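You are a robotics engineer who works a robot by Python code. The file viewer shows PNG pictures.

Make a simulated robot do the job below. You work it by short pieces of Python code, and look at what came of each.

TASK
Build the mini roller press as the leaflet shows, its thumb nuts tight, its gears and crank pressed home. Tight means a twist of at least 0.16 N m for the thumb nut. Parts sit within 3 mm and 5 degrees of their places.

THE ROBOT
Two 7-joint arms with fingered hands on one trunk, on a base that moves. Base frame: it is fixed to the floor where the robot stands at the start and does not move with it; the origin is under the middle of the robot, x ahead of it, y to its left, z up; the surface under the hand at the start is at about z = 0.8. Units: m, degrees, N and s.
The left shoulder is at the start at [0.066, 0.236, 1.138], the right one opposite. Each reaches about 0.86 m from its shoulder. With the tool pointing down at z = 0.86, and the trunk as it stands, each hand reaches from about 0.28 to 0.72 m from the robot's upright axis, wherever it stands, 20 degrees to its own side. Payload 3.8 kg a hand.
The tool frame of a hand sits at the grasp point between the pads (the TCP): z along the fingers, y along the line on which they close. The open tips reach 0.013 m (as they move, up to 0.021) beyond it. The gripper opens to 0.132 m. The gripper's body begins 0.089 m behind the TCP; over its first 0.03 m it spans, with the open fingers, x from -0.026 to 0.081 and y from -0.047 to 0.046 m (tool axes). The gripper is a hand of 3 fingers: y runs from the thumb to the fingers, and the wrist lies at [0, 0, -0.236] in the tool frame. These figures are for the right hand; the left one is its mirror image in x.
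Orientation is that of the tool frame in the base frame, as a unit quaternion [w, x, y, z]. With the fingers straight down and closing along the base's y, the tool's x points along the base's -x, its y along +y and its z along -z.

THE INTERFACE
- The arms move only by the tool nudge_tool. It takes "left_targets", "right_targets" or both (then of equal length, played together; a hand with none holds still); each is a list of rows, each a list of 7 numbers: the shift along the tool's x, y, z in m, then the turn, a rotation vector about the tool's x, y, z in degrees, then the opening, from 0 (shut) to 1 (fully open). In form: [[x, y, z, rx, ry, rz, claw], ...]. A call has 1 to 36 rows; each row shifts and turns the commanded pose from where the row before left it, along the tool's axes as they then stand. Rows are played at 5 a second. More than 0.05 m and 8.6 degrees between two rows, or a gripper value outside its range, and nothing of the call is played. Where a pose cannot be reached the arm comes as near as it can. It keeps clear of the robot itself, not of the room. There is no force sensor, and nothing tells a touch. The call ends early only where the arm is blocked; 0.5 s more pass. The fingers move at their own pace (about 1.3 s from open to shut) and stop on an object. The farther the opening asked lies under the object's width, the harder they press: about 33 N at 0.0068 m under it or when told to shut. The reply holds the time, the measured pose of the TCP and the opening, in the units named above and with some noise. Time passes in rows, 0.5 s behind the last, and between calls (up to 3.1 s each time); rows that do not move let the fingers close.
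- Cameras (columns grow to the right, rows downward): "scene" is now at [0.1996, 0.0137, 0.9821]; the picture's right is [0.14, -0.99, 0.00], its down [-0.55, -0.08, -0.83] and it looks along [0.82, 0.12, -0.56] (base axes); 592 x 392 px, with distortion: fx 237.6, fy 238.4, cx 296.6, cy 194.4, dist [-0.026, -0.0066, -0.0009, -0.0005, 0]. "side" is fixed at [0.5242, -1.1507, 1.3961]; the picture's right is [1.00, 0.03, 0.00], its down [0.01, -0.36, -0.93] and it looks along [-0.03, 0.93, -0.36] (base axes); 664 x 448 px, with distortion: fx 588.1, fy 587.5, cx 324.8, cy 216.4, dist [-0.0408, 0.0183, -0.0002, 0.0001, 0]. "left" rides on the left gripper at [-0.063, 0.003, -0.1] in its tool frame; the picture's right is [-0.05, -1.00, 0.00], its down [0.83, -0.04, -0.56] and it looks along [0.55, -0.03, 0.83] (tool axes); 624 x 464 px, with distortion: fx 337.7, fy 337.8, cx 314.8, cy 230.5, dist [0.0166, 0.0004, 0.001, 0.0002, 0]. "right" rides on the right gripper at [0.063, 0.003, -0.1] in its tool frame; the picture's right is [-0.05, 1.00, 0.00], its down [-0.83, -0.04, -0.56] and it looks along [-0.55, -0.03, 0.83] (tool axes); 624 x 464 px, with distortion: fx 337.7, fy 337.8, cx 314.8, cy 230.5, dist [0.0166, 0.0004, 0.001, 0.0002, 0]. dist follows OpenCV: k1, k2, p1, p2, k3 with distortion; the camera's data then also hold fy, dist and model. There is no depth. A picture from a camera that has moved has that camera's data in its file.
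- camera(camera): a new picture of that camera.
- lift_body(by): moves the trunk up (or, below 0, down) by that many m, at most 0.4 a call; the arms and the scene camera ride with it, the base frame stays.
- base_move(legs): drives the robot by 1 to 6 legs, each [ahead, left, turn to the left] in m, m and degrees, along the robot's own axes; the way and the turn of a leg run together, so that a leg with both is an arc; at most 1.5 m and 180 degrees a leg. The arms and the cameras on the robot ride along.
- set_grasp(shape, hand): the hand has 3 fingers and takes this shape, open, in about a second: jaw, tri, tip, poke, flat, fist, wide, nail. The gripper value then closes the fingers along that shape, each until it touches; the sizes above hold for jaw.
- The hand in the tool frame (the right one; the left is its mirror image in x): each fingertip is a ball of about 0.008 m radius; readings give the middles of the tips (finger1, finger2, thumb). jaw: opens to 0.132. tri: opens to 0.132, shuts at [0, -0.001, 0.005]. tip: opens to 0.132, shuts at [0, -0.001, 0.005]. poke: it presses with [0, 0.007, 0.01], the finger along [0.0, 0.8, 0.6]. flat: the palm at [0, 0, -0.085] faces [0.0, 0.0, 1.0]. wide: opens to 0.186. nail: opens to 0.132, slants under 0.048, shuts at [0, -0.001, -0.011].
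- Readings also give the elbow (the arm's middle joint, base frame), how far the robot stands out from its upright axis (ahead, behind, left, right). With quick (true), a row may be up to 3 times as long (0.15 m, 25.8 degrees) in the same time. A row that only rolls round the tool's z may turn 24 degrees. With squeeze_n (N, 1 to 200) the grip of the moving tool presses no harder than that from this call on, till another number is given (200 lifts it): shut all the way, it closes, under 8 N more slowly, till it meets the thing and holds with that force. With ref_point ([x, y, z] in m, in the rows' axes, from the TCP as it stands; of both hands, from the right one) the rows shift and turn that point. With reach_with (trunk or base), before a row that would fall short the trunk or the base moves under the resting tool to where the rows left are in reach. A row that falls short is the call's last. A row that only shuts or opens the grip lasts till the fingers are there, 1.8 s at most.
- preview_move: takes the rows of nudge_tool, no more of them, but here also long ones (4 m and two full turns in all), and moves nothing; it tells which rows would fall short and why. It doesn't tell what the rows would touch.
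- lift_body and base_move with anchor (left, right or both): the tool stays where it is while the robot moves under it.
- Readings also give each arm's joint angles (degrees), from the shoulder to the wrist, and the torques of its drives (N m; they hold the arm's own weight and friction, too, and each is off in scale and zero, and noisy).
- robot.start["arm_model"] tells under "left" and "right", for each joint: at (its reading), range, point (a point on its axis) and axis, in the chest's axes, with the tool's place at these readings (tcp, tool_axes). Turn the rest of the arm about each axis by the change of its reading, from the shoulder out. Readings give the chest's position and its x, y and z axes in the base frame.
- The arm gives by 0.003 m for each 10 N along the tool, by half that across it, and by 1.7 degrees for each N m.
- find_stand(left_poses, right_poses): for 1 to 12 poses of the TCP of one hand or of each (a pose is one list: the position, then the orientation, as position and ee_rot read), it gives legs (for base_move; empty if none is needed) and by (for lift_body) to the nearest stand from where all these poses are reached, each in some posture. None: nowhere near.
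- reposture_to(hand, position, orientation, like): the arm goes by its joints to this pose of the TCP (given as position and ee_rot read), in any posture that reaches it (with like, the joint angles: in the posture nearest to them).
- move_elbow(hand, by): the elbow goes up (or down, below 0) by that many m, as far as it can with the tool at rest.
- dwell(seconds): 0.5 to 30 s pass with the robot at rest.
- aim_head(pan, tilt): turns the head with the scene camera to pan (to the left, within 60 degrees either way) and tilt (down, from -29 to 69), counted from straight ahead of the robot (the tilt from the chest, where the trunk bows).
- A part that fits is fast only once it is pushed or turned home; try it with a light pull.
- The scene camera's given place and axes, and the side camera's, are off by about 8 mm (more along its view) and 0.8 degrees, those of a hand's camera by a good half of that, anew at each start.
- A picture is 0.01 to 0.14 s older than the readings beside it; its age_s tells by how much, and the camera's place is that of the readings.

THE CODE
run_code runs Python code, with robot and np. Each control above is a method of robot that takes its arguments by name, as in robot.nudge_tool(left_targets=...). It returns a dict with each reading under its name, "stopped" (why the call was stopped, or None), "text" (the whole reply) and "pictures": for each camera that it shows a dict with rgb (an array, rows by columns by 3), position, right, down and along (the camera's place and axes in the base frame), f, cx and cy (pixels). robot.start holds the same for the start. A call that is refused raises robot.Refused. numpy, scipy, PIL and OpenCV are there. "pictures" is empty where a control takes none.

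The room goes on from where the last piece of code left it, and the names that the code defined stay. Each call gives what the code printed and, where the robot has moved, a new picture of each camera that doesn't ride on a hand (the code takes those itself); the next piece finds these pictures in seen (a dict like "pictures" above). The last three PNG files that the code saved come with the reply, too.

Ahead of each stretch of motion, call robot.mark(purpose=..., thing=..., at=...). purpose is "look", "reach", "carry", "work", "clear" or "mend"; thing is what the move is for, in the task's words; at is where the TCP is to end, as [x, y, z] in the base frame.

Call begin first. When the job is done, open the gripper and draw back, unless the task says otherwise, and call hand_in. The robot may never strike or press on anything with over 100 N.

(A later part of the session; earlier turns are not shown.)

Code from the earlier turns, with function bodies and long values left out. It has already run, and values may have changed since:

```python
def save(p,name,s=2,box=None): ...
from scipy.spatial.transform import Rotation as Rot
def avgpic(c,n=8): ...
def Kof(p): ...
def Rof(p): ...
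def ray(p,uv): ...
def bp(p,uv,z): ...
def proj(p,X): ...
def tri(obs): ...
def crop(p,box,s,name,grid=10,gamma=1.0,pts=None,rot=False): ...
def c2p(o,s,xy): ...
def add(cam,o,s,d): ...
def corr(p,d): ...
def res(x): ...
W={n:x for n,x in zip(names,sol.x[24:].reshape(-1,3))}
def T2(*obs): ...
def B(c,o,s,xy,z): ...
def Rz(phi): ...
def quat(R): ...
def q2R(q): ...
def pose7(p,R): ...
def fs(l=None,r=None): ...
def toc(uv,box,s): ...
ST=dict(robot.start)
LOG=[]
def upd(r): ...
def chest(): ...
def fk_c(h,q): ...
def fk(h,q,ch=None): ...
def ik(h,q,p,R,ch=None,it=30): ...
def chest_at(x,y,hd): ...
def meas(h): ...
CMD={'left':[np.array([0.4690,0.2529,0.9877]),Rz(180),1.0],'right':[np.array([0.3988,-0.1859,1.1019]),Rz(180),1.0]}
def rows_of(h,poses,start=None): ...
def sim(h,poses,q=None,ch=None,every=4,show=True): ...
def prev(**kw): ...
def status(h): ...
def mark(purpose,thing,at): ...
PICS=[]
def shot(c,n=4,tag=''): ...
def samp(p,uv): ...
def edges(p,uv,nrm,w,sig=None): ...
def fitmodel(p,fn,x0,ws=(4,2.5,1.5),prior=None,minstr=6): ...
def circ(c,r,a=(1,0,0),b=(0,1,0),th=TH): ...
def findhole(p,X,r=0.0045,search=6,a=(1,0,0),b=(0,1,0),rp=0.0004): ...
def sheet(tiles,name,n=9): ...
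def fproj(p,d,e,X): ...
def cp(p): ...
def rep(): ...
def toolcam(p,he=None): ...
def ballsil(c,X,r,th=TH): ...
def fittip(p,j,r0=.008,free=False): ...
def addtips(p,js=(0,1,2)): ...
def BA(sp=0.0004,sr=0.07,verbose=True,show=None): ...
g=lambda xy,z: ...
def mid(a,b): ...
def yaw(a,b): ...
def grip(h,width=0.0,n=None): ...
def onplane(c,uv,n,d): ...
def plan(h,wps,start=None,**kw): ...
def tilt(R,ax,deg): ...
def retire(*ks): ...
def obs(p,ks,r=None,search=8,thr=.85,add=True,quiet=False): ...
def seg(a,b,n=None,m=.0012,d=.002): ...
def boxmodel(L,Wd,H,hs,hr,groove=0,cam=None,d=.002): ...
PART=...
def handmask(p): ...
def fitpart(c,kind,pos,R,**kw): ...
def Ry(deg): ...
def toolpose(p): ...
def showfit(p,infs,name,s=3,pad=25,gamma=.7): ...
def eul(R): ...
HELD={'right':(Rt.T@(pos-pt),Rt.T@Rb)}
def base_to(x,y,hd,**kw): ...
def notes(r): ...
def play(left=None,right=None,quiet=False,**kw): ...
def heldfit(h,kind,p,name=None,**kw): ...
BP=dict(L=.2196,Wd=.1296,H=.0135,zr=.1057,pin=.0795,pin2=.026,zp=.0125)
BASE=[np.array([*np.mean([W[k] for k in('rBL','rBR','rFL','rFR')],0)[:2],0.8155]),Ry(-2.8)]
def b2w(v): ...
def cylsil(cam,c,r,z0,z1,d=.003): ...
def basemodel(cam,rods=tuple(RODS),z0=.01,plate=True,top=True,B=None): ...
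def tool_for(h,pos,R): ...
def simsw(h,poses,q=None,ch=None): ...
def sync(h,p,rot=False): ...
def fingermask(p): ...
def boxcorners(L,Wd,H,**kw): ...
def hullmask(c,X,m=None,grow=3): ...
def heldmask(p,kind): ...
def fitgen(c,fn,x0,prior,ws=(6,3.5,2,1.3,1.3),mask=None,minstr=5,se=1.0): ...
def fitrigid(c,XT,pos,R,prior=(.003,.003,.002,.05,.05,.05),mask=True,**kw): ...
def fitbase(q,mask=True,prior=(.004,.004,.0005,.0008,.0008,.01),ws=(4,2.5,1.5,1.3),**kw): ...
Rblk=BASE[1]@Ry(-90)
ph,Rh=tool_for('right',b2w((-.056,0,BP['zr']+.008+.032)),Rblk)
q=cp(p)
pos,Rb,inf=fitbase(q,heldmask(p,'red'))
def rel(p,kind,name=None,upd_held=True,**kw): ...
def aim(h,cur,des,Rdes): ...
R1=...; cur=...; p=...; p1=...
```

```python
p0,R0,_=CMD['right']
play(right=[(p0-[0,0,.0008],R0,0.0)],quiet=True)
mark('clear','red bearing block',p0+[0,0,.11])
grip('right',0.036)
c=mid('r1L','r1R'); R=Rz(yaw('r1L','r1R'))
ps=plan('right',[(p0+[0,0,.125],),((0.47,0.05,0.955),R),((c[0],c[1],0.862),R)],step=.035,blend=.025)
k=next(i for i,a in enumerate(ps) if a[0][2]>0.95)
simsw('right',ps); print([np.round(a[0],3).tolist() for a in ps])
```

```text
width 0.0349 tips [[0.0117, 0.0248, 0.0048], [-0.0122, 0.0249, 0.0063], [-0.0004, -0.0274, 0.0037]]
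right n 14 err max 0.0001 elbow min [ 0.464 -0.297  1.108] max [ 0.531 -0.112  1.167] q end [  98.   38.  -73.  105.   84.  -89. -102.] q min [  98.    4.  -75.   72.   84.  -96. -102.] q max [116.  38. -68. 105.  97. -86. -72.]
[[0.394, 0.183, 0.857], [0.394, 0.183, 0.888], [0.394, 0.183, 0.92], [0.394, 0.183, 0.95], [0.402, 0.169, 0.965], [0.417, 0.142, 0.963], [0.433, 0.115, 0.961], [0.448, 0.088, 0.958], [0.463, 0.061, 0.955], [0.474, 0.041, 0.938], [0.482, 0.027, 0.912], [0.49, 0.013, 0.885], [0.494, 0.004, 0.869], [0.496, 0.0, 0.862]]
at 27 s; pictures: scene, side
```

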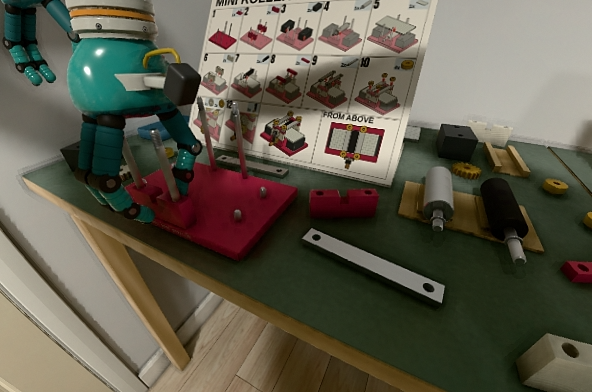

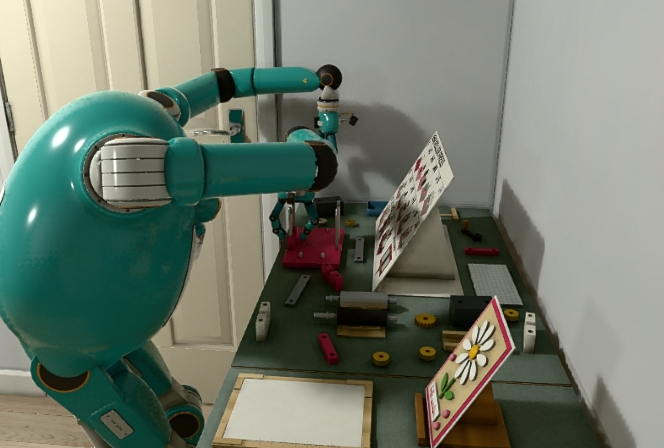

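```python
play(right=plan('right',[(p0+[0,0,.108],)],step=.035))
p=shot('right',tag='red front seated'); q=cp(p); pos,Rb,inf=fitbase(q,fingermask(p)); print(pos,eul(Rb),inf['inl']); obs(p,['gW','s2L','n4']); showfit(q,[inf],'a.png',3,pad=60)
mark('reach','second red bearing block',(c[0],c[1],0.824))
play(right=plan('right',[((0.41,0.15,0.965),),((0.47,0.04,0.95),R),((c[0],c[1],0.86),R)],step=.035,blend=.03))
p=shot('right'); o=obs(p,['r1L','r1R','s1L','s2R']); save(p,'b.png',2)
```

```text
right t 28.7 pos [0.3935 0.1823 0.9493] err mm [-0.5 -1.  -0.4] rot err [ 0.19 -0.45 -0.23] w 0.0352 q [115.7, 7.0, -68.6, 73.0, 95.9, -93.3, -71.5] elb [0.4647, -0.1119, 1.1563] tq [12.95, 6.11, 4.51, 0.32, -0.2, 0.03, 0.01]
[0.4499 0.1795 0.8169] [-2.62 -0.01 -0.  ] 0.7257617728531855
24 gW dpx [0.3 0.8] dmm [-0.1  1.1] r 4.98 inl 1.00
24 s2L dpx [0.5 1.2] dmm [0.2 1. ] r 4.55 inl 1.00
24 n4 dpx [-6.5 -3.9] dmm [ 3.7 -5.9] r 3.05 inl 0.62
right t 31.0 pos [0.4966 0.001  0.8589] err mm [ 0.5  0.6 -1.1] rot err [ 0.1  -0.06 -0.31] w 0.0352 q [97.5, 38.3, -73.3, 104.8, 83.7, -88.3, -102.2] elb [0.5293, -0.2959, 1.1082] tq [13.18, 6.2, 4.94, 1.7, -0.31, 0.11, 0.07]
25 r1L dpx [-1.8  0.4] dmm [0.7 0.5] r 4.68 inl 1.00
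25 r1R dpx [-2.8 -0.3] dmm [0.9 0.3] r 4.67 inl 0.93
25 s1L dpx [-0. -1.] dmm [ 0.4 -0.5] r 4.46 inl 0.65
25 s2R dpx [ 4.2 -5. ] dmm [-1.8 -5.2] r 5.32 inl 0.40
at 31 s; pictures: scene, side, a.png, b.png
```

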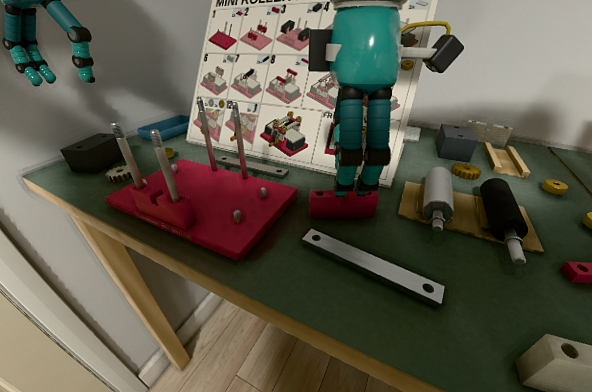

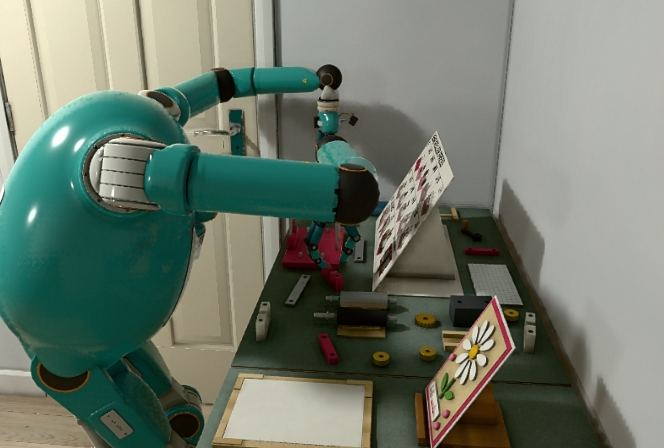

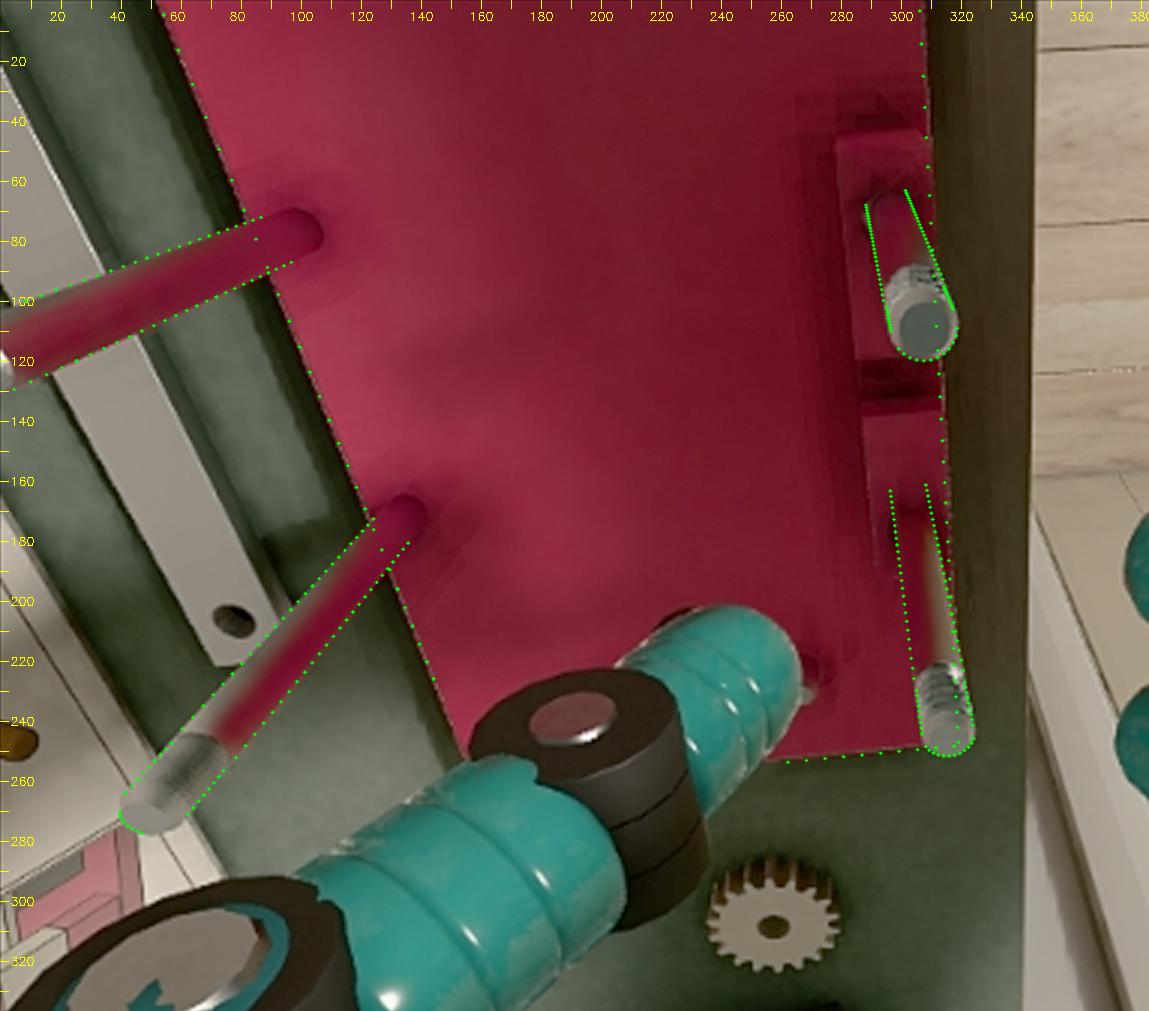

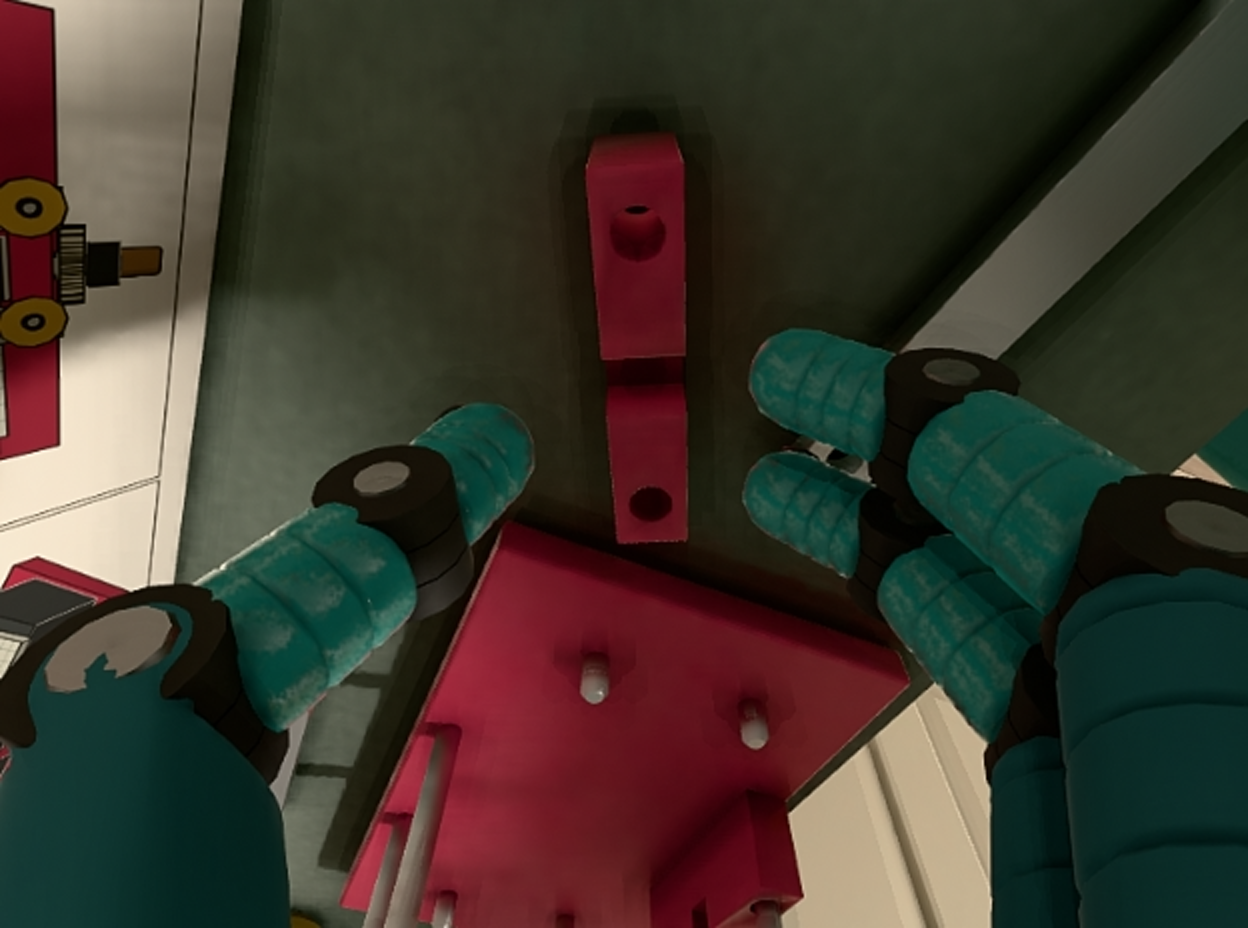

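```python
def pickpose(o,a,b,z,flip=False,off=0.0):
    c=(o[a]+o[b])/2; d=o[b]-o[a]; R=Rz(np.degrees(np.arctan2(d[1],d[0]))); return np.array([c[0],c[1],z])+R@np.array([off,0,0]),R
def hold0(h,p,pos,R):
    pt,Rt=toolpose(p); HELD[h]=(Rt.T@(pos-pt),Rt.T@R)
sync('right',p,rot=True)
tg,R=pickpose(o,'r1L','r1R',0.8240,off=.001)
play(right=plan('right',[(tg,R)],step=0.012)); p=shot('right',tag='r1 pre'); o=obs(p,['r1L','r1R'],add=False,thr=.7)
if 'r1R' in o and np.linalg.norm(o['r1R']-W['r1R'])<.0025:
    grip('right',0,15); p=shot('right',tag='r1 closed'); hold0('right',p,mid('r1L','r1R'),Ry(yaw('r1L','r1R'))); heldfit('right','red',p); heldfit('right','red',p,'a.png')
    if .011<ST['right_width']<.016:
        ph,Rh=tool_for('right',b2w((.056,0,BP['zr']+.008+.032)),Rblk)
        mark('carry','second red bearing block',ph-[0,0,.113])
        ps=plan('right',[(tg+[0,0,.06],),(ph+[0,-.11,.012],Rh),(ph+[0,-.02,.008],Rh),(ph,Rh)],step=0.03); simsw('right',ps); print([np.round(a[0],3).tolist() for a in ps])
        play(right=ps); p=shot('right',6); cur=rel(p,'red','b.png')
```

```text
sync right [ 1.9  0.4 -0.1] [ 0.24  0.04 -0.28]
right t 32.3 pos [ 0.4958 -0.0005  0.8227] err mm [-1.6 -0.4 -1.3] rot err [ 0.22  0.13 -0.03] w 0.0352 q [94.3, 37.1, -75.6, 103.9, 79.8, -85.7, -102.9] elb [0.5274, -0.2973, 1.0872] tq [13.21, 5.22, 5.15, 1.91, -0.27, 0.06, 0.12]
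26 r1L dpx [ 3.2 -1.8] dmm [-0.7 -1.3] r 4.65 inl 0.97
26 r1R dpx [ 4.1 -2.8] dmm [-0.7 -1.1] r 4.60 inl 0.85
width 0.013 tips [[0.0124, 0.0133, 0.0055], [-0.0125, 0.0132, 0.0044], [-0.0007, -0.0171, 0.0046]]
held [-0.23 -1.99 -8.9 ] [-0.15 -0.22 -0.23] inl 0.87
held [-0.23 -1.99 -8.9 ] [-0.15 -0.22 -0.23] inl 0.87
right n 12 err max 0.0001 elbow min [ 0.472 -0.297  1.094] max [ 0.531 -0.122  1.167] q end [116.   9. -70.  60.  90. -94. -88.] q min [  96.    9.  -75.   60.   81.  -96. -103.] q max [116.  38. -68. 105.  92. -87. -79.]
[[0.497, -0.0, 0.837], [0.497, 0.0, 0.863], [0.498, 0.007, 0.886], [0.499, 0.021, 0.909], [0.501, 0.038, 0.93], [0.502, 0.056, 0.948], [0.503, 0.077, 0.959], [0.503, 0.101, 0.963], [0.503, 0.133, 0.961], [0.503, 0.159, 0.958], [0.503, 0.17, 0.955], [0.503, 0.176, 0.952]]
right t 36.7 pos [0.5004 0.176  0.9507] err mm [-3.1  0.3 -1.8] rot err [ 0.11 -0.09  0.23] w 0.0121 q [115.5, 9.1, -68.8, 60.4, 89.7, -94.9, -87.2] elb [0.4729, -0.1216, 1.1618] tq [14.99, 7.91, 4.72, 1.26, -0.31, 0.13, 0.1]
held [-0.53 -0.45 -9.14] [-0.79 -1.25  2.43] inl 0.89
base [0.4497 0.1786 0.8162] [-2.65 -0.   -0.  ] inl 0.60 n 143 | part top [ 51.21   0.96 144.27] bottom [ 52.72   0.43 112.31] [-90.33  -0.94   2.72]
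at 37 s; pictures: scene, side, a.png, b.png
```

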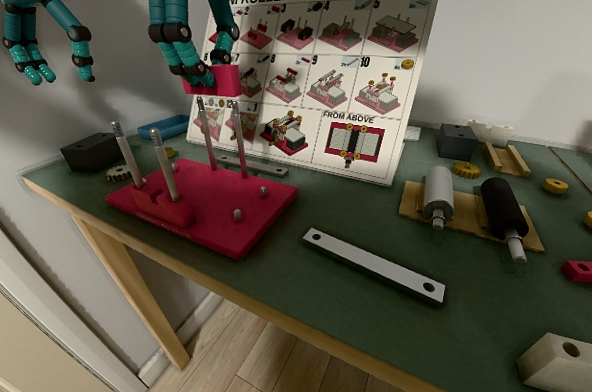

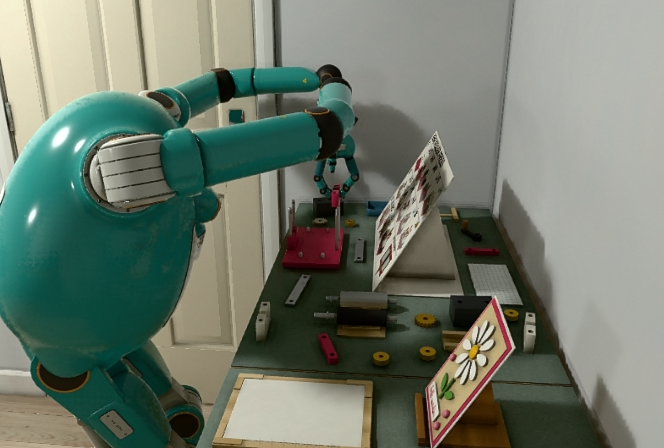

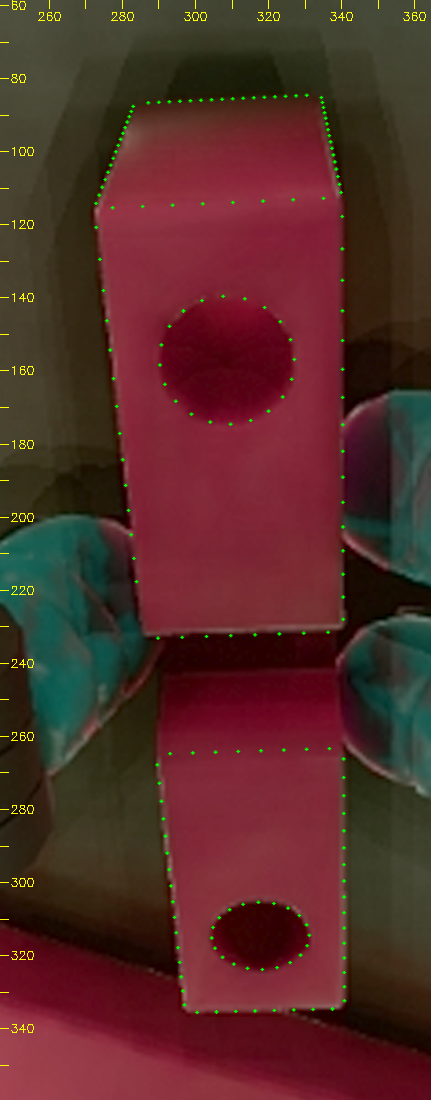

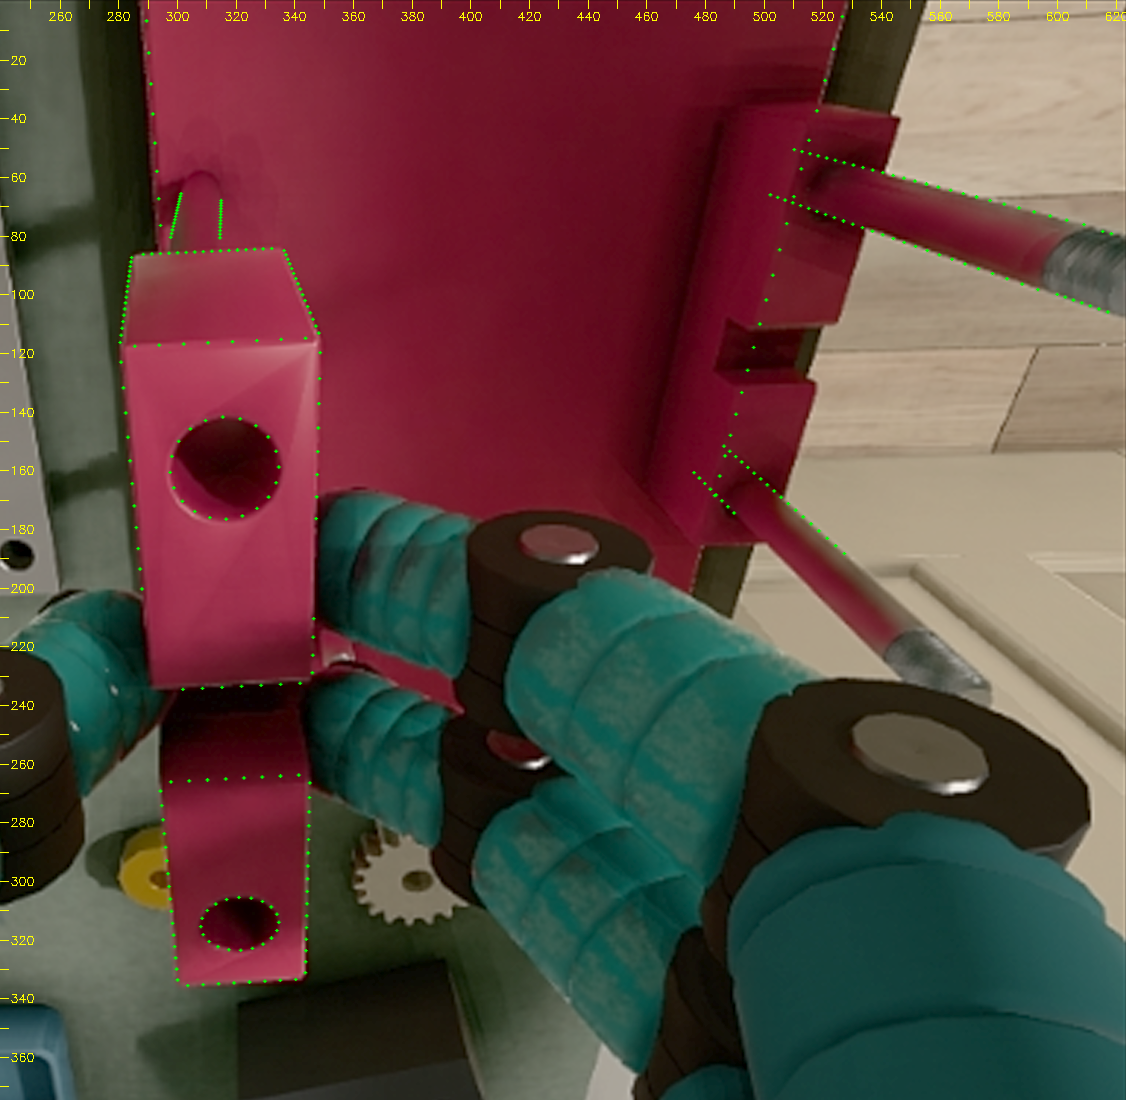

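```python
INST=[]   # boxes on the press, in its frame: (lo, hi)
def inst(c,size): c=np.array(c,float); s=np.array(size)/2; INST.append((c-s,c+s))
inst((-.056,0,.016),(.016,.08,.032))
def visible(X,cam,boxes,grow=.0012):
    ok=np.ones(len(X),bool); d=cam-X
    for lo,hi in boxes:
        with np.errstate(divide='ignore',invalid='ignore'):
            t0=(lo-grow-X)/d; t1=(hi+grow-X)/d
        a=np.nanmax(np.minimum(t0,t1),1); b=np.nanmin(np.maximum(t0,t1),1)
        ok&=~((b>np.maximum(a,0))&(a<1))
    return ok
def fitbase(q,mask=True,prior=(.004,.004,.0005,.0008,.0008,.01),ws=(4,2.5,1.5,1.3),**kw):
    cam=BASE[1].T@(q['position']-BASE[0]); X,T=basemodel(cam,**kw); ok=visible(X,cam,INST)
    return fitrigid(q,(X[ok],T[ok]),*BASE,prior=prior,ws=ws,mask=mask,se=1.5)
cur=rel(PICS[-1],'red')
p1,R1=aim('right',cur,(.056,0,BP['zr']+.032+.004),Ry(-90)); print((p1-CMD['right'][0])*1000)
play(right=plan('right',[(p1,R1)],step=.004,astep=2))
p=shot('right',6); cur=rel(p,'red','a.png')
```

```text
held [-0.53 -0.44 -9.15] [-0.8  -1.26  2.47] inl 0.89
base [0.4497 0.1785 0.8163] [-2.8  0.  -0. ] inl 0.80 n 96 | part top [ 51.23   1.2  144.24] bottom [ 52.77   0.67 112.28] [-90.19  -0.95   2.76]
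[ 4.2708 -1.26   -3.0146]
right t 37.9 pos [0.5032 0.1742 0.9491] err mm [-4.6 -0.2 -0.4] rot err [0.06 0.09 0.15] w 0.0124 q [114.2, 9.8, -67.6, 59.2, 90.8, -94.5, -89.2] elb [0.4759, -0.127, 1.155] tq [14.82, 7.36, 4.35, 0.67, -0.24, 0.11, 0.04]
held [-0.24 -0.67 -9.3 ] [-1.08  0.13  1.77] inl 0.89
base [0.4502 0.1781 0.8163] [-2.78  0.   -0.  ] inl 0.72 n 94 | part top [ 55.86  -0.87 142.06] bottom [ 55.44  -0.12 110.07] [-90.51   1.33  -0.78]
at 38 s; pictures: scene, side, a.png
```

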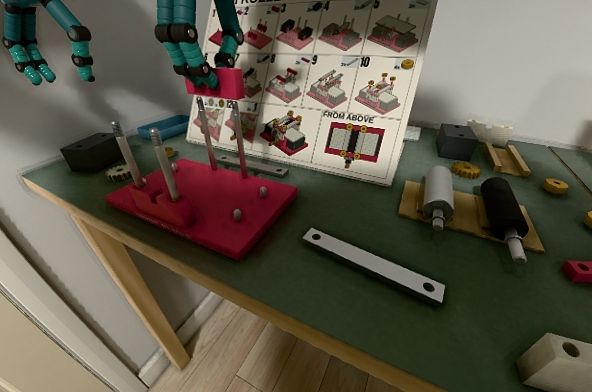

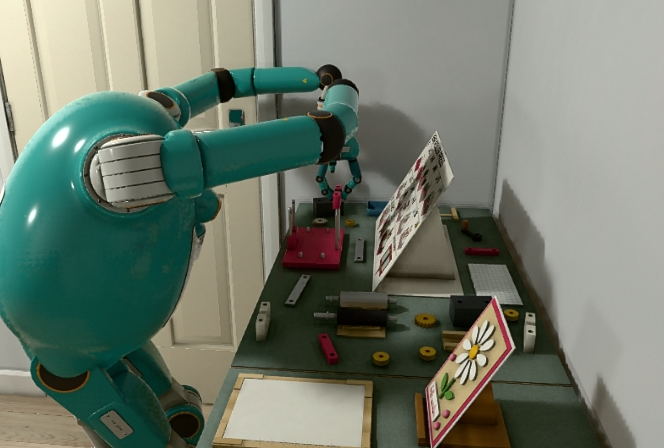

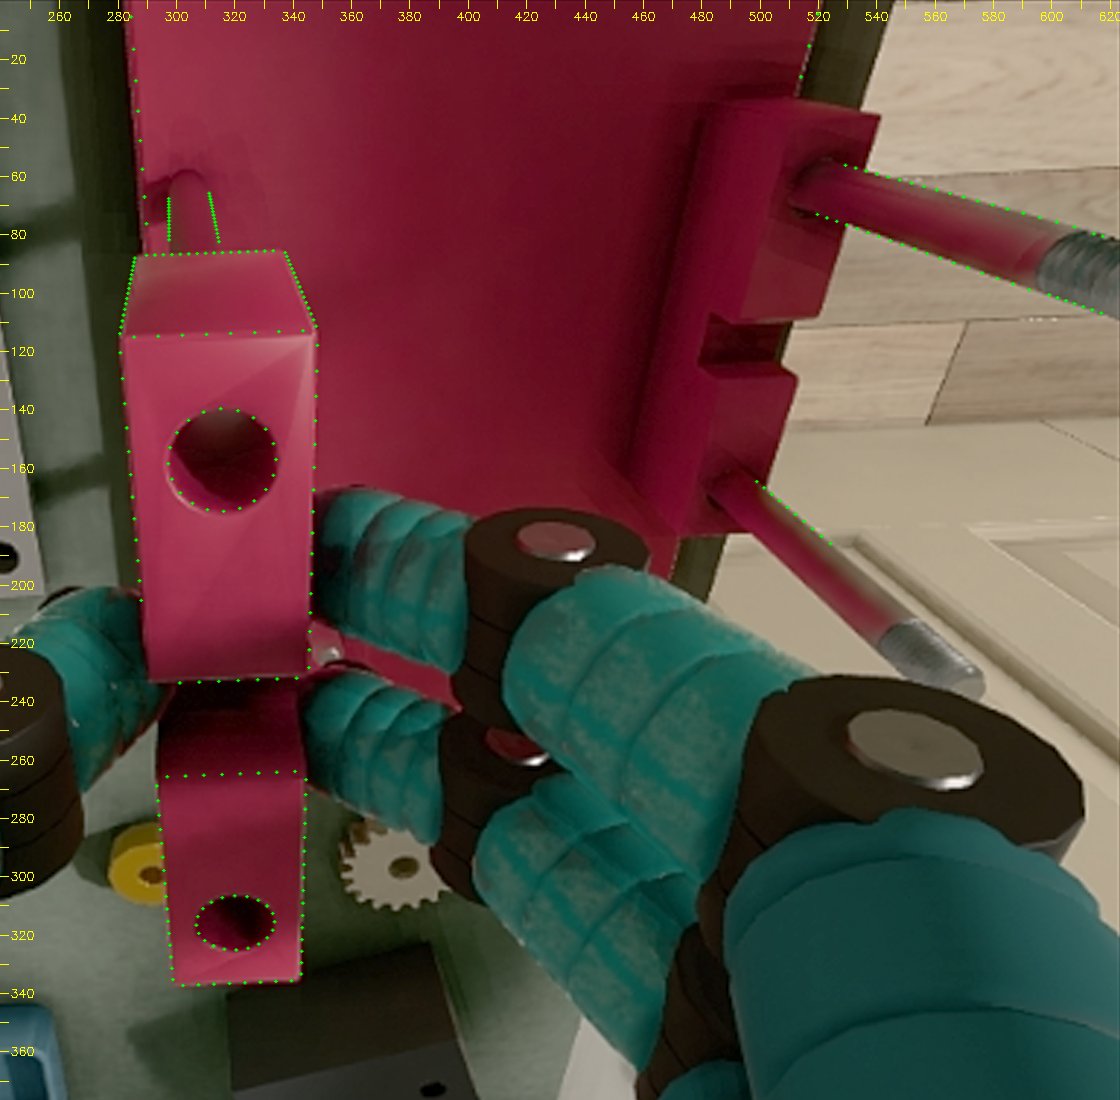

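```python
print([ (l['time'],l['right_fingertips'],l['right_width']) for l in LOG[-4:]])
for k in range(6):
    p=robot.camera(camera='right')['pictures']['right']; p.update(cam='right',tips=PICS[-1]['tips'])
    pos,R_,inf=fitpart(toolcam(p),'red',*HELD['right']); print(p['age_s'],np.round(pos*1000,2),eul(np.diag([1,-1,-1.])@R_),round(inf['inl'],2))
```

```text
[(32.3, [[0.0117, 0.0248, 0.0048], [-0.0127, 0.0267, 0.006], [-0.0004, -0.0274, 0.0037]], 0.0352), (33.8, [[0.0124, 0.0133, 0.0055], [-0.0125, 0.0132, 0.0044], [-0.0007, -0.0171, 0.0046]], 0.013), (36.7, [[0.0124, 0.0133, 0.0055], [-0.0115, 0.0122, 0.0051], [0.0006, -0.0151, 0.0031]], 0.0121), (37.9, [[0.0124, 0.0133, 0.0055], [-0.0115, 0.0122, 0.0051], [0.0006, -0.0151, 0.0031]], 0.0124)]
0.016 [-0.22 -0.67 -9.29] [-1.07  0.18  1.75] 0.9
0.016 [-0.24 -0.67 -9.29] [-1.08  0.13  1.76] 0.89
0.016 [-0.24 -0.67 -9.31] [-1.07  0.13  1.75] 0.89
0.016 [-0.24 -0.67 -9.28] [-1.07  0.15  1.74] 0.9
0.016 [-0.23 -0.67 -9.29] [-1.06  0.16  1.72] 0.88
0.016 [-0.23 -0.67 -9.29] [-1.08  0.15  1.76] 0.9
at 38 s; pictures: none, as the robot has not moved
```

```python
def thread_on(h,kind,cur,xy,Rdes,zs,step=.015,tol=.0018):
    """first onto the rod tips, then on down; stops when the part does not follow"""
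    H=PART[kind]['H']; first=True
    for z in zs:
        p1,R1=aim(h,cur,(*xy,z+H),Rdes); g=CMD[h][2]
        if first:
            pa,Ra=aim(h,cur,(*xy,min(cur[0][2],BP['zr']+H+.003)),Rdes)
            ps=[(pa,Ra,g)]+plan(h,[(p1,R1)],step=.004,start=(pa,Ra,g))
        else: ps=plan(h,[(p1,R1)],step=step)
        h0=[np.copy(v) for v in HELD[h]]
        play(**{h:ps}); p=shot(h); cur=rel(p,kind,'a.png' if first else 'b.png'); first=False
        sl=np.linalg.norm(HELD[h][0]-h0[0]); an=np.degrees(Rot.from_matrix(HELD[h][1]@h0[1].T).magnitude())
        if abs(cur[0][2]-z-H)>tol or sl>.0015 or an>2.5: print('DID NOT FOLLOW',sl,an); return cur,False
    return cur,True
cur,ok=thread_on('right','red',cur,(.056,0),Ry(-90),[BP['zr']-.007,.045,.0006])
```

```text
right t 39.5 pos [0.5046 0.1751 0.9367] err mm [-3.4  0.  -0.9] rot err [0.05 0.09 0.08] w 0.0124 q [113.8, 8.4, -68.6, 57.5, 89.9, -94.7, -90.3] elb [0.4717, -0.1223, 1.1502] tq [14.56, 7.49, 4.3, 1.18, -0.31, 0.03, 0.12]
held [-0.3  -0.76 -9.28] [-0.94 -0.08  1.57] inl 0.85
base [0.4491 0.1778 0.8162] [-2.74  0.    0.  ] inl 0.81 n 62 | part top [ 57.07  -0.29 130.68] bottom [56.89 -0.39 98.68] [-89.93  -0.18  -0.33]
right t 41.0 pos [0.5047 0.1744 0.8831] err mm [-2.3 -1.  -0.8] rot err [-0.04  0.02  0.15] w 0.0124 q [109.4, 7.4, -72.6, 58.4, 87.6, -89.4, -89.8] elb [0.4713, -0.1217, 1.124] tq [14.94, 6.7, 4.41, 1.47, -0.23, 0.1, 0.11]
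held [-0.34 -0.82 -9.14] [-1.02 -0.14  1.59] inl 0.70
base [0.4506 0.1796 0.8163] [-2.13 -0.    0.  ] inl 0.42 n 45 | part top [55.11 -2.09 77.63] bottom [55.17 -2.09 45.63] [-90.58  -0.01   0.11]
right t 42.5 pos [0.505  0.1762 0.8387] err mm [-3.  -1.3 -0.2] rot err [-0.14 -0.17  0.06] w 0.0124 q [105.7, 5.0, -74.5, 55.3, 84.8, -86.1, -92.0] elb [0.4641, -0.1191, 1.1005] tq [14.8, 4.53, 4.36, 1.1, -0.49, 0.96, 0.03]
held [ 0.17 -0.85 -9.48] [-1.57  0.18  2.04] inl 0.59
base [0.4495 0.1779 0.8162] [-2.98 -0.   -0.  ] inl 0.28 n 60 | part top [56.11  1.89 31.88] bottom [56.46  1.97 -0.11] [-89.7    0.13   0.62]
at 43 s; pictures: scene, side, a.png, b.png
```

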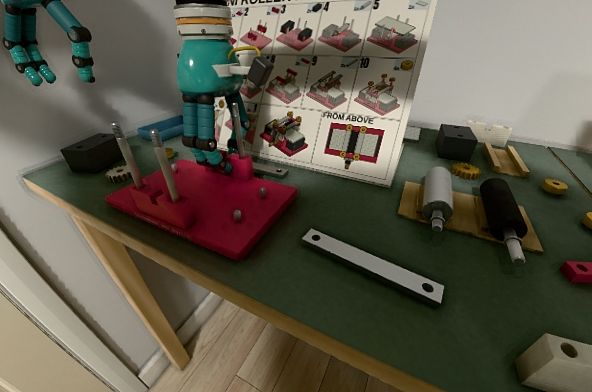

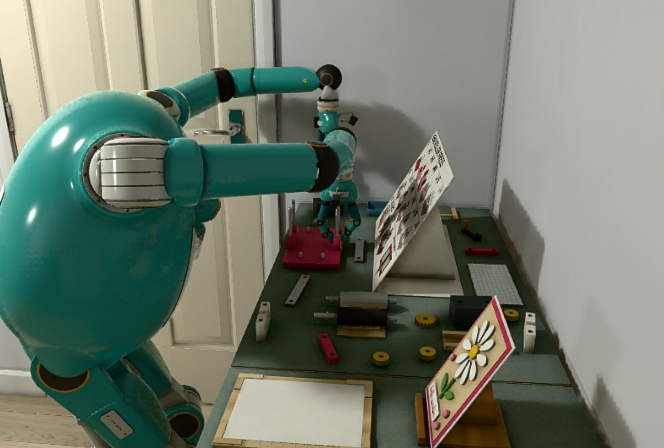

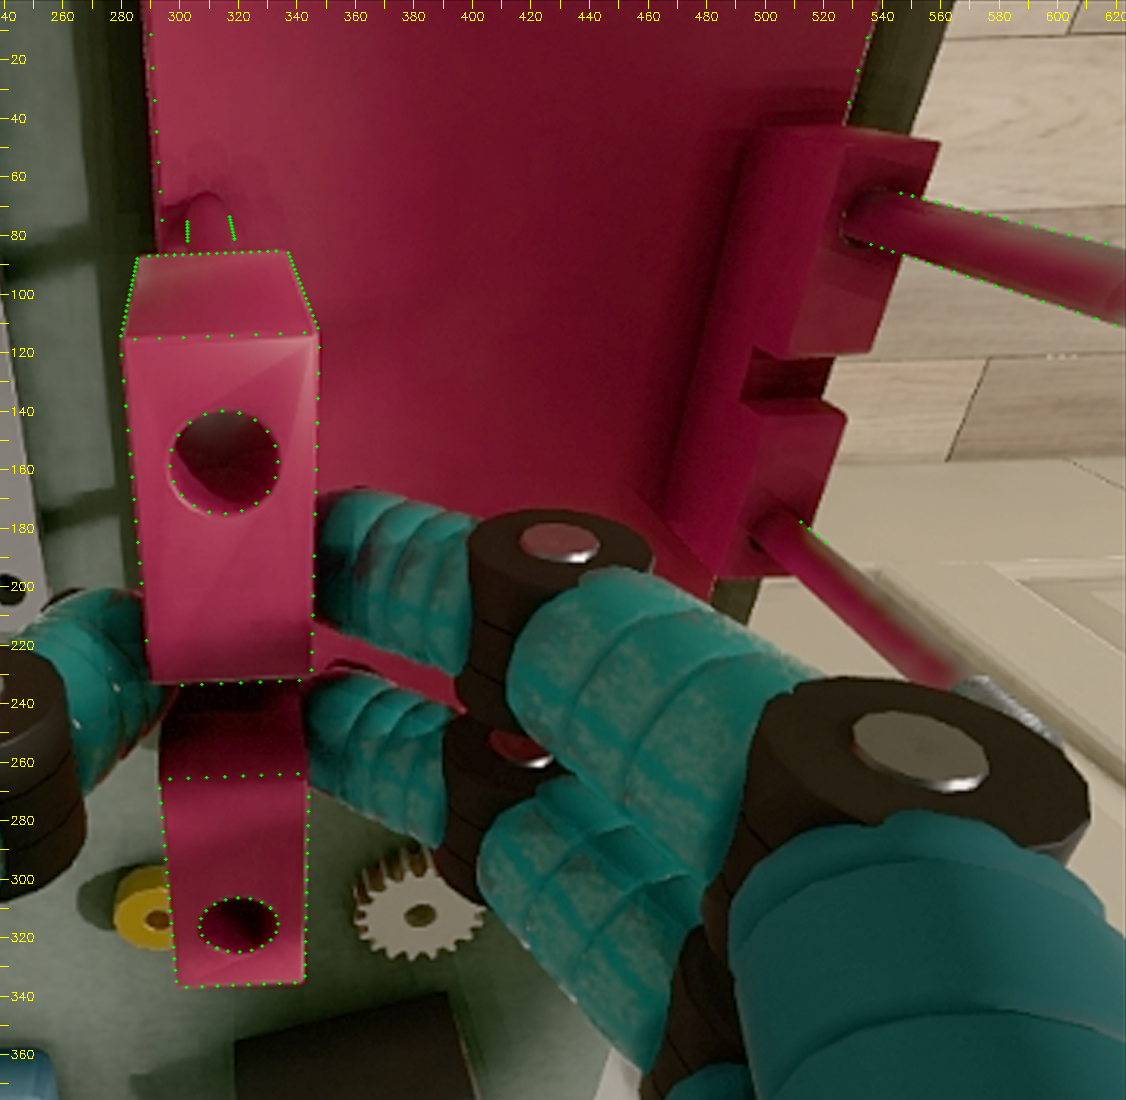

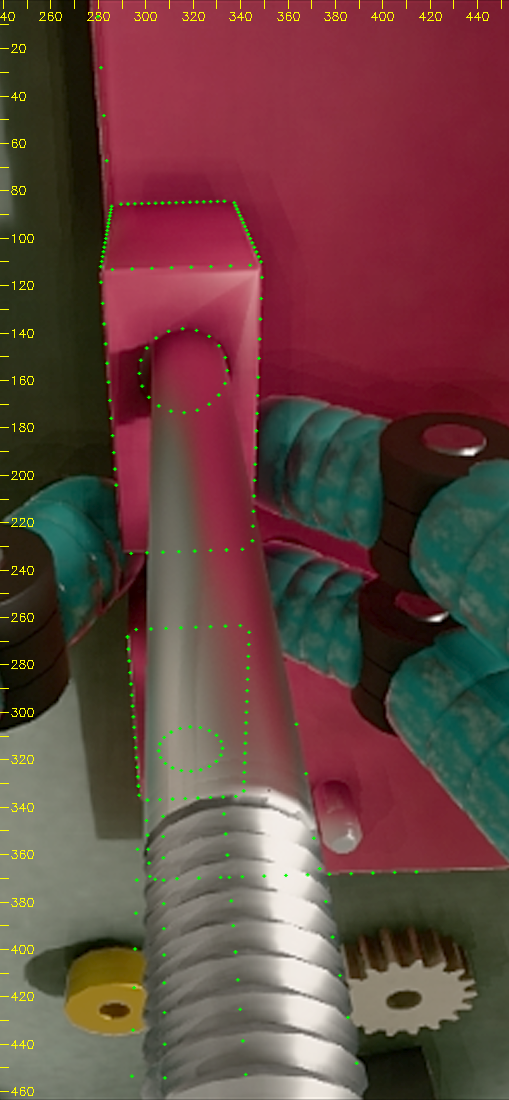

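```python
p0,R0,_=CMD['right']
mark('clear','second red bearing block',p0+[0,0,.11])
play(right=[(p0-[0,.0013,0],R0,0.036/.132)],quiet=True)
play(right=plan('right',[(p0+[0,-.0013,.11],)],step=.035))
inst((.056,0,.016),(.016,.08,.032))
p=shot('right',tag='red back seated'); q=cp(p); pos,Rb,inf=fitbase(q,fingermask(p)); print(pos,eul(Rb),inf['inl']); obs(p,['gW','s2L','n4']); showfit(q,[inf],'a.png',3,pad=60)
pL=shot('left'); q=cp(pL); pos,Rb,inf=fitbase(q,fingermask(pL)); print(pos,eul(Rb),inf['inl']); 
print('card top',tri([(cp(PICS[3]),(163,420)),(cp(PICS[1]),(494.5,296))]),tri([(cp(PICS[3]),(193,270)),(cp(PICS[0]),(533.5,151))]))
d=ray(cp(PICS[1]),(515,347))[0]; print([cp(PICS[1])['position']+d*(z-cp(PICS[1])['position'][2])/d[2] for z in(.95,1.0)])
```

```text
right t 44.8 pos [0.5052 0.175  0.9491] err mm [-2.8 -1.2  0.2] rot err [ 0.03 -0.17  0.06] w 0.0352 q [114.8, 8.6, -68.4, 57.6, 90.5, -95.1, -90.6] elb [0.4722, -0.1208, 1.1589] tq [14.69, 6.73, 4.23, 0.55, -0.2, 0.0, 0.06]
[0.4508 0.1786 0.8164] [-2.48 -0.   -0.01] 0.7821782178217822
33 gW dpx [-0.9  0.3] dmm [0.8 0.4] r 5.04 inl 1.00
33 s2L dpx [-1.4  0.3] dmm [1.1 0.1] r 4.49 inl 1.00
33 n4 dpx [-1.1  0.8] dmm [1.1 0.9] r 4.05 inl 1.00
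[0.4502 0.1779 0.8163] [-3.3 -0.  -0. ] 0.6451612903225806
card top (array([ 0.7459, -0.3859,  0.9805]), [array([0. , 0.3]), array([-0.1,  0.2])]) (array([ 0.6556, -0.3795,  0.8111]), [array([-0.5, -0.4]), array([-0.5, -0.2])])
[array([ 0.757 , -0.4725,  0.95  ]), array([ 0.7312, -0.5496,  1.    ])]
at 45 s; pictures: scene, side, a.png
```

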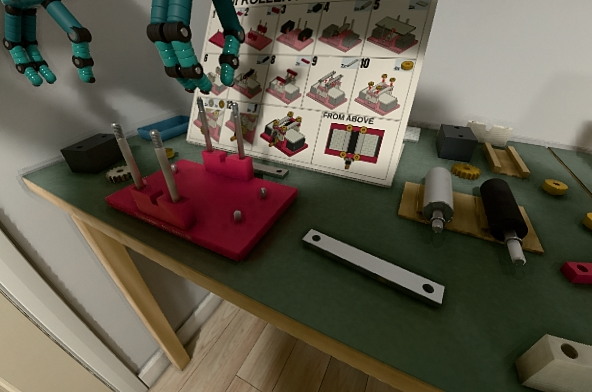

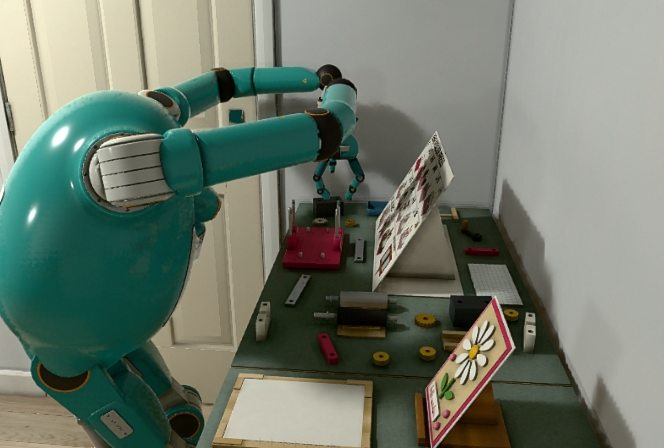

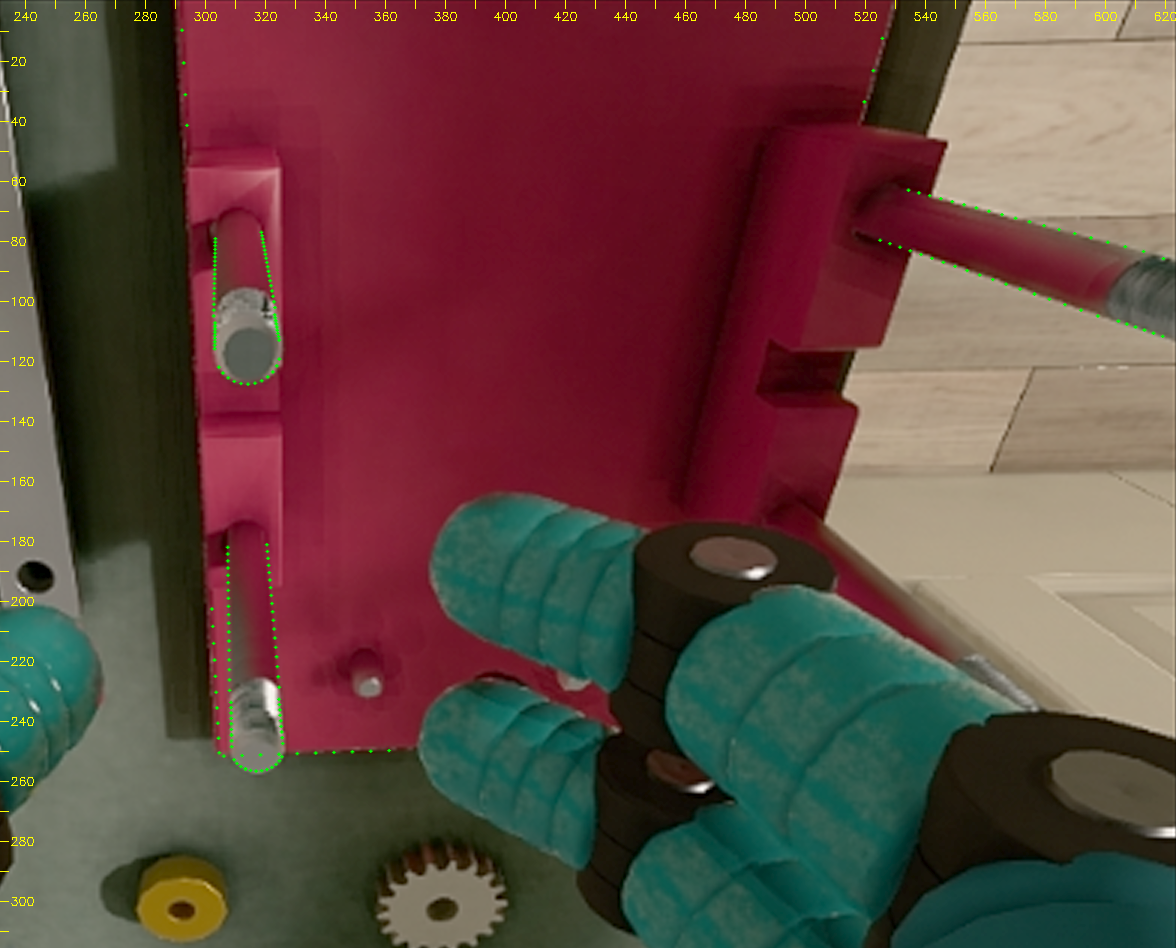

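```python
sync('right',PICS[33],rot=True); BA(0.0005,0.1,verbose=False); sync('left',PICS[18],rot=True)
def fitdims(q,kind,c0,R0,free,se=.4,mask=None):
    cam=R0.T@(q['position']-c0); D=dict(PART[kind])
    def fn(x):
        D.update(zip(free,x[4:])); X,T=boxmodel(cam=cam,d=1,**D); R1=Ry(np.degrees(x[3]))@R0; return c0+x[:3]+X@R1.T,T@R1.T
    x,inf=fitgen(q,fn,[0,0,0,0]+[D[k] for k in free],[.002,.002,.0003,.02]+[.004]*len(free),mask=handmask(q) if mask is None else mask,se=se,ws=(9,6,3.5,2,1.3),minstr=3); print(np.round(x[:4]*1000,2),dict(zip(free,np.round(x[4:]*1000,2))),inf['inl']); return inf
inf=fitdims(cp(PICS[18]),'dark',mid('d1N','d1F'),Ry(yaw('d1N','d1F')),['L','Wd','hs','hr']); showfit(PICS[18],[inf],'a.png',5,gamma=.5)
d1=mid('d1N','d1F'); d2=mid('d2N','d2F'); Rd2=Rz(yaw('d2F','d2N'))
pr=plan('right',[((0.49,0.05,0.965),),((0.56,-0.15,0.95),Rz(-150)),((d2[0]-.06,d2[1]-.01,0.91),Rd2,.072),((d2[0],d2[1],0.878),Rd2,.072)],step=.04)
pl=plan('left',[((d1[0],d1[1],0.875),Rz(yaw('d1F','d1N')))],step=0.02)
simsw('right',pr); simsw('left',pl); prev(right=pr); prev(left=pl)
ps=plan('right',[((d2[0],d2[1],0.835),)],start=pr[-1]); prev(right=pr+ps)
```

```text
sync right [-1.9 -0.5  0.7] [ 0.08 -0.15  0.22]
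sync left [0.3 1.1 0.3] [-0.2   0.19  0.27]
[-0.    0.03 -0.    0.39] {'L': np.float64(78.93), 'Wd': np.float64(51.87), 'hs': np.float64(51.62), 'hr': np.float64(4.52)} 0.9508196721311475
right n 19 err max 0.0001 elbow min [ 0.483 -0.437  1.121] max [ 0.531 -0.14   1.159] q end [ 98.  44. -68.  49.  86. -89. -49.] q min [ 95.  12. -68.  49.  86. -98. -88.] q max [114.  64. -62. 112.  95. -89. -34.]
left n 6 err max 0.0001 elbow min [0.176 0.455 1.139] max [0.177 0.456 1.163] q end [ 77.  82. -59.  87. -88.  85. -67.] q min [ 77.  82. -59.  86. -88.  85. -67.] q max [ 83.  84. -57.  87. -85.  93. -67.]
every row is in reach
every row is in reach
every row is in reach
at 45 s; pictures: scene, side, a.png
```

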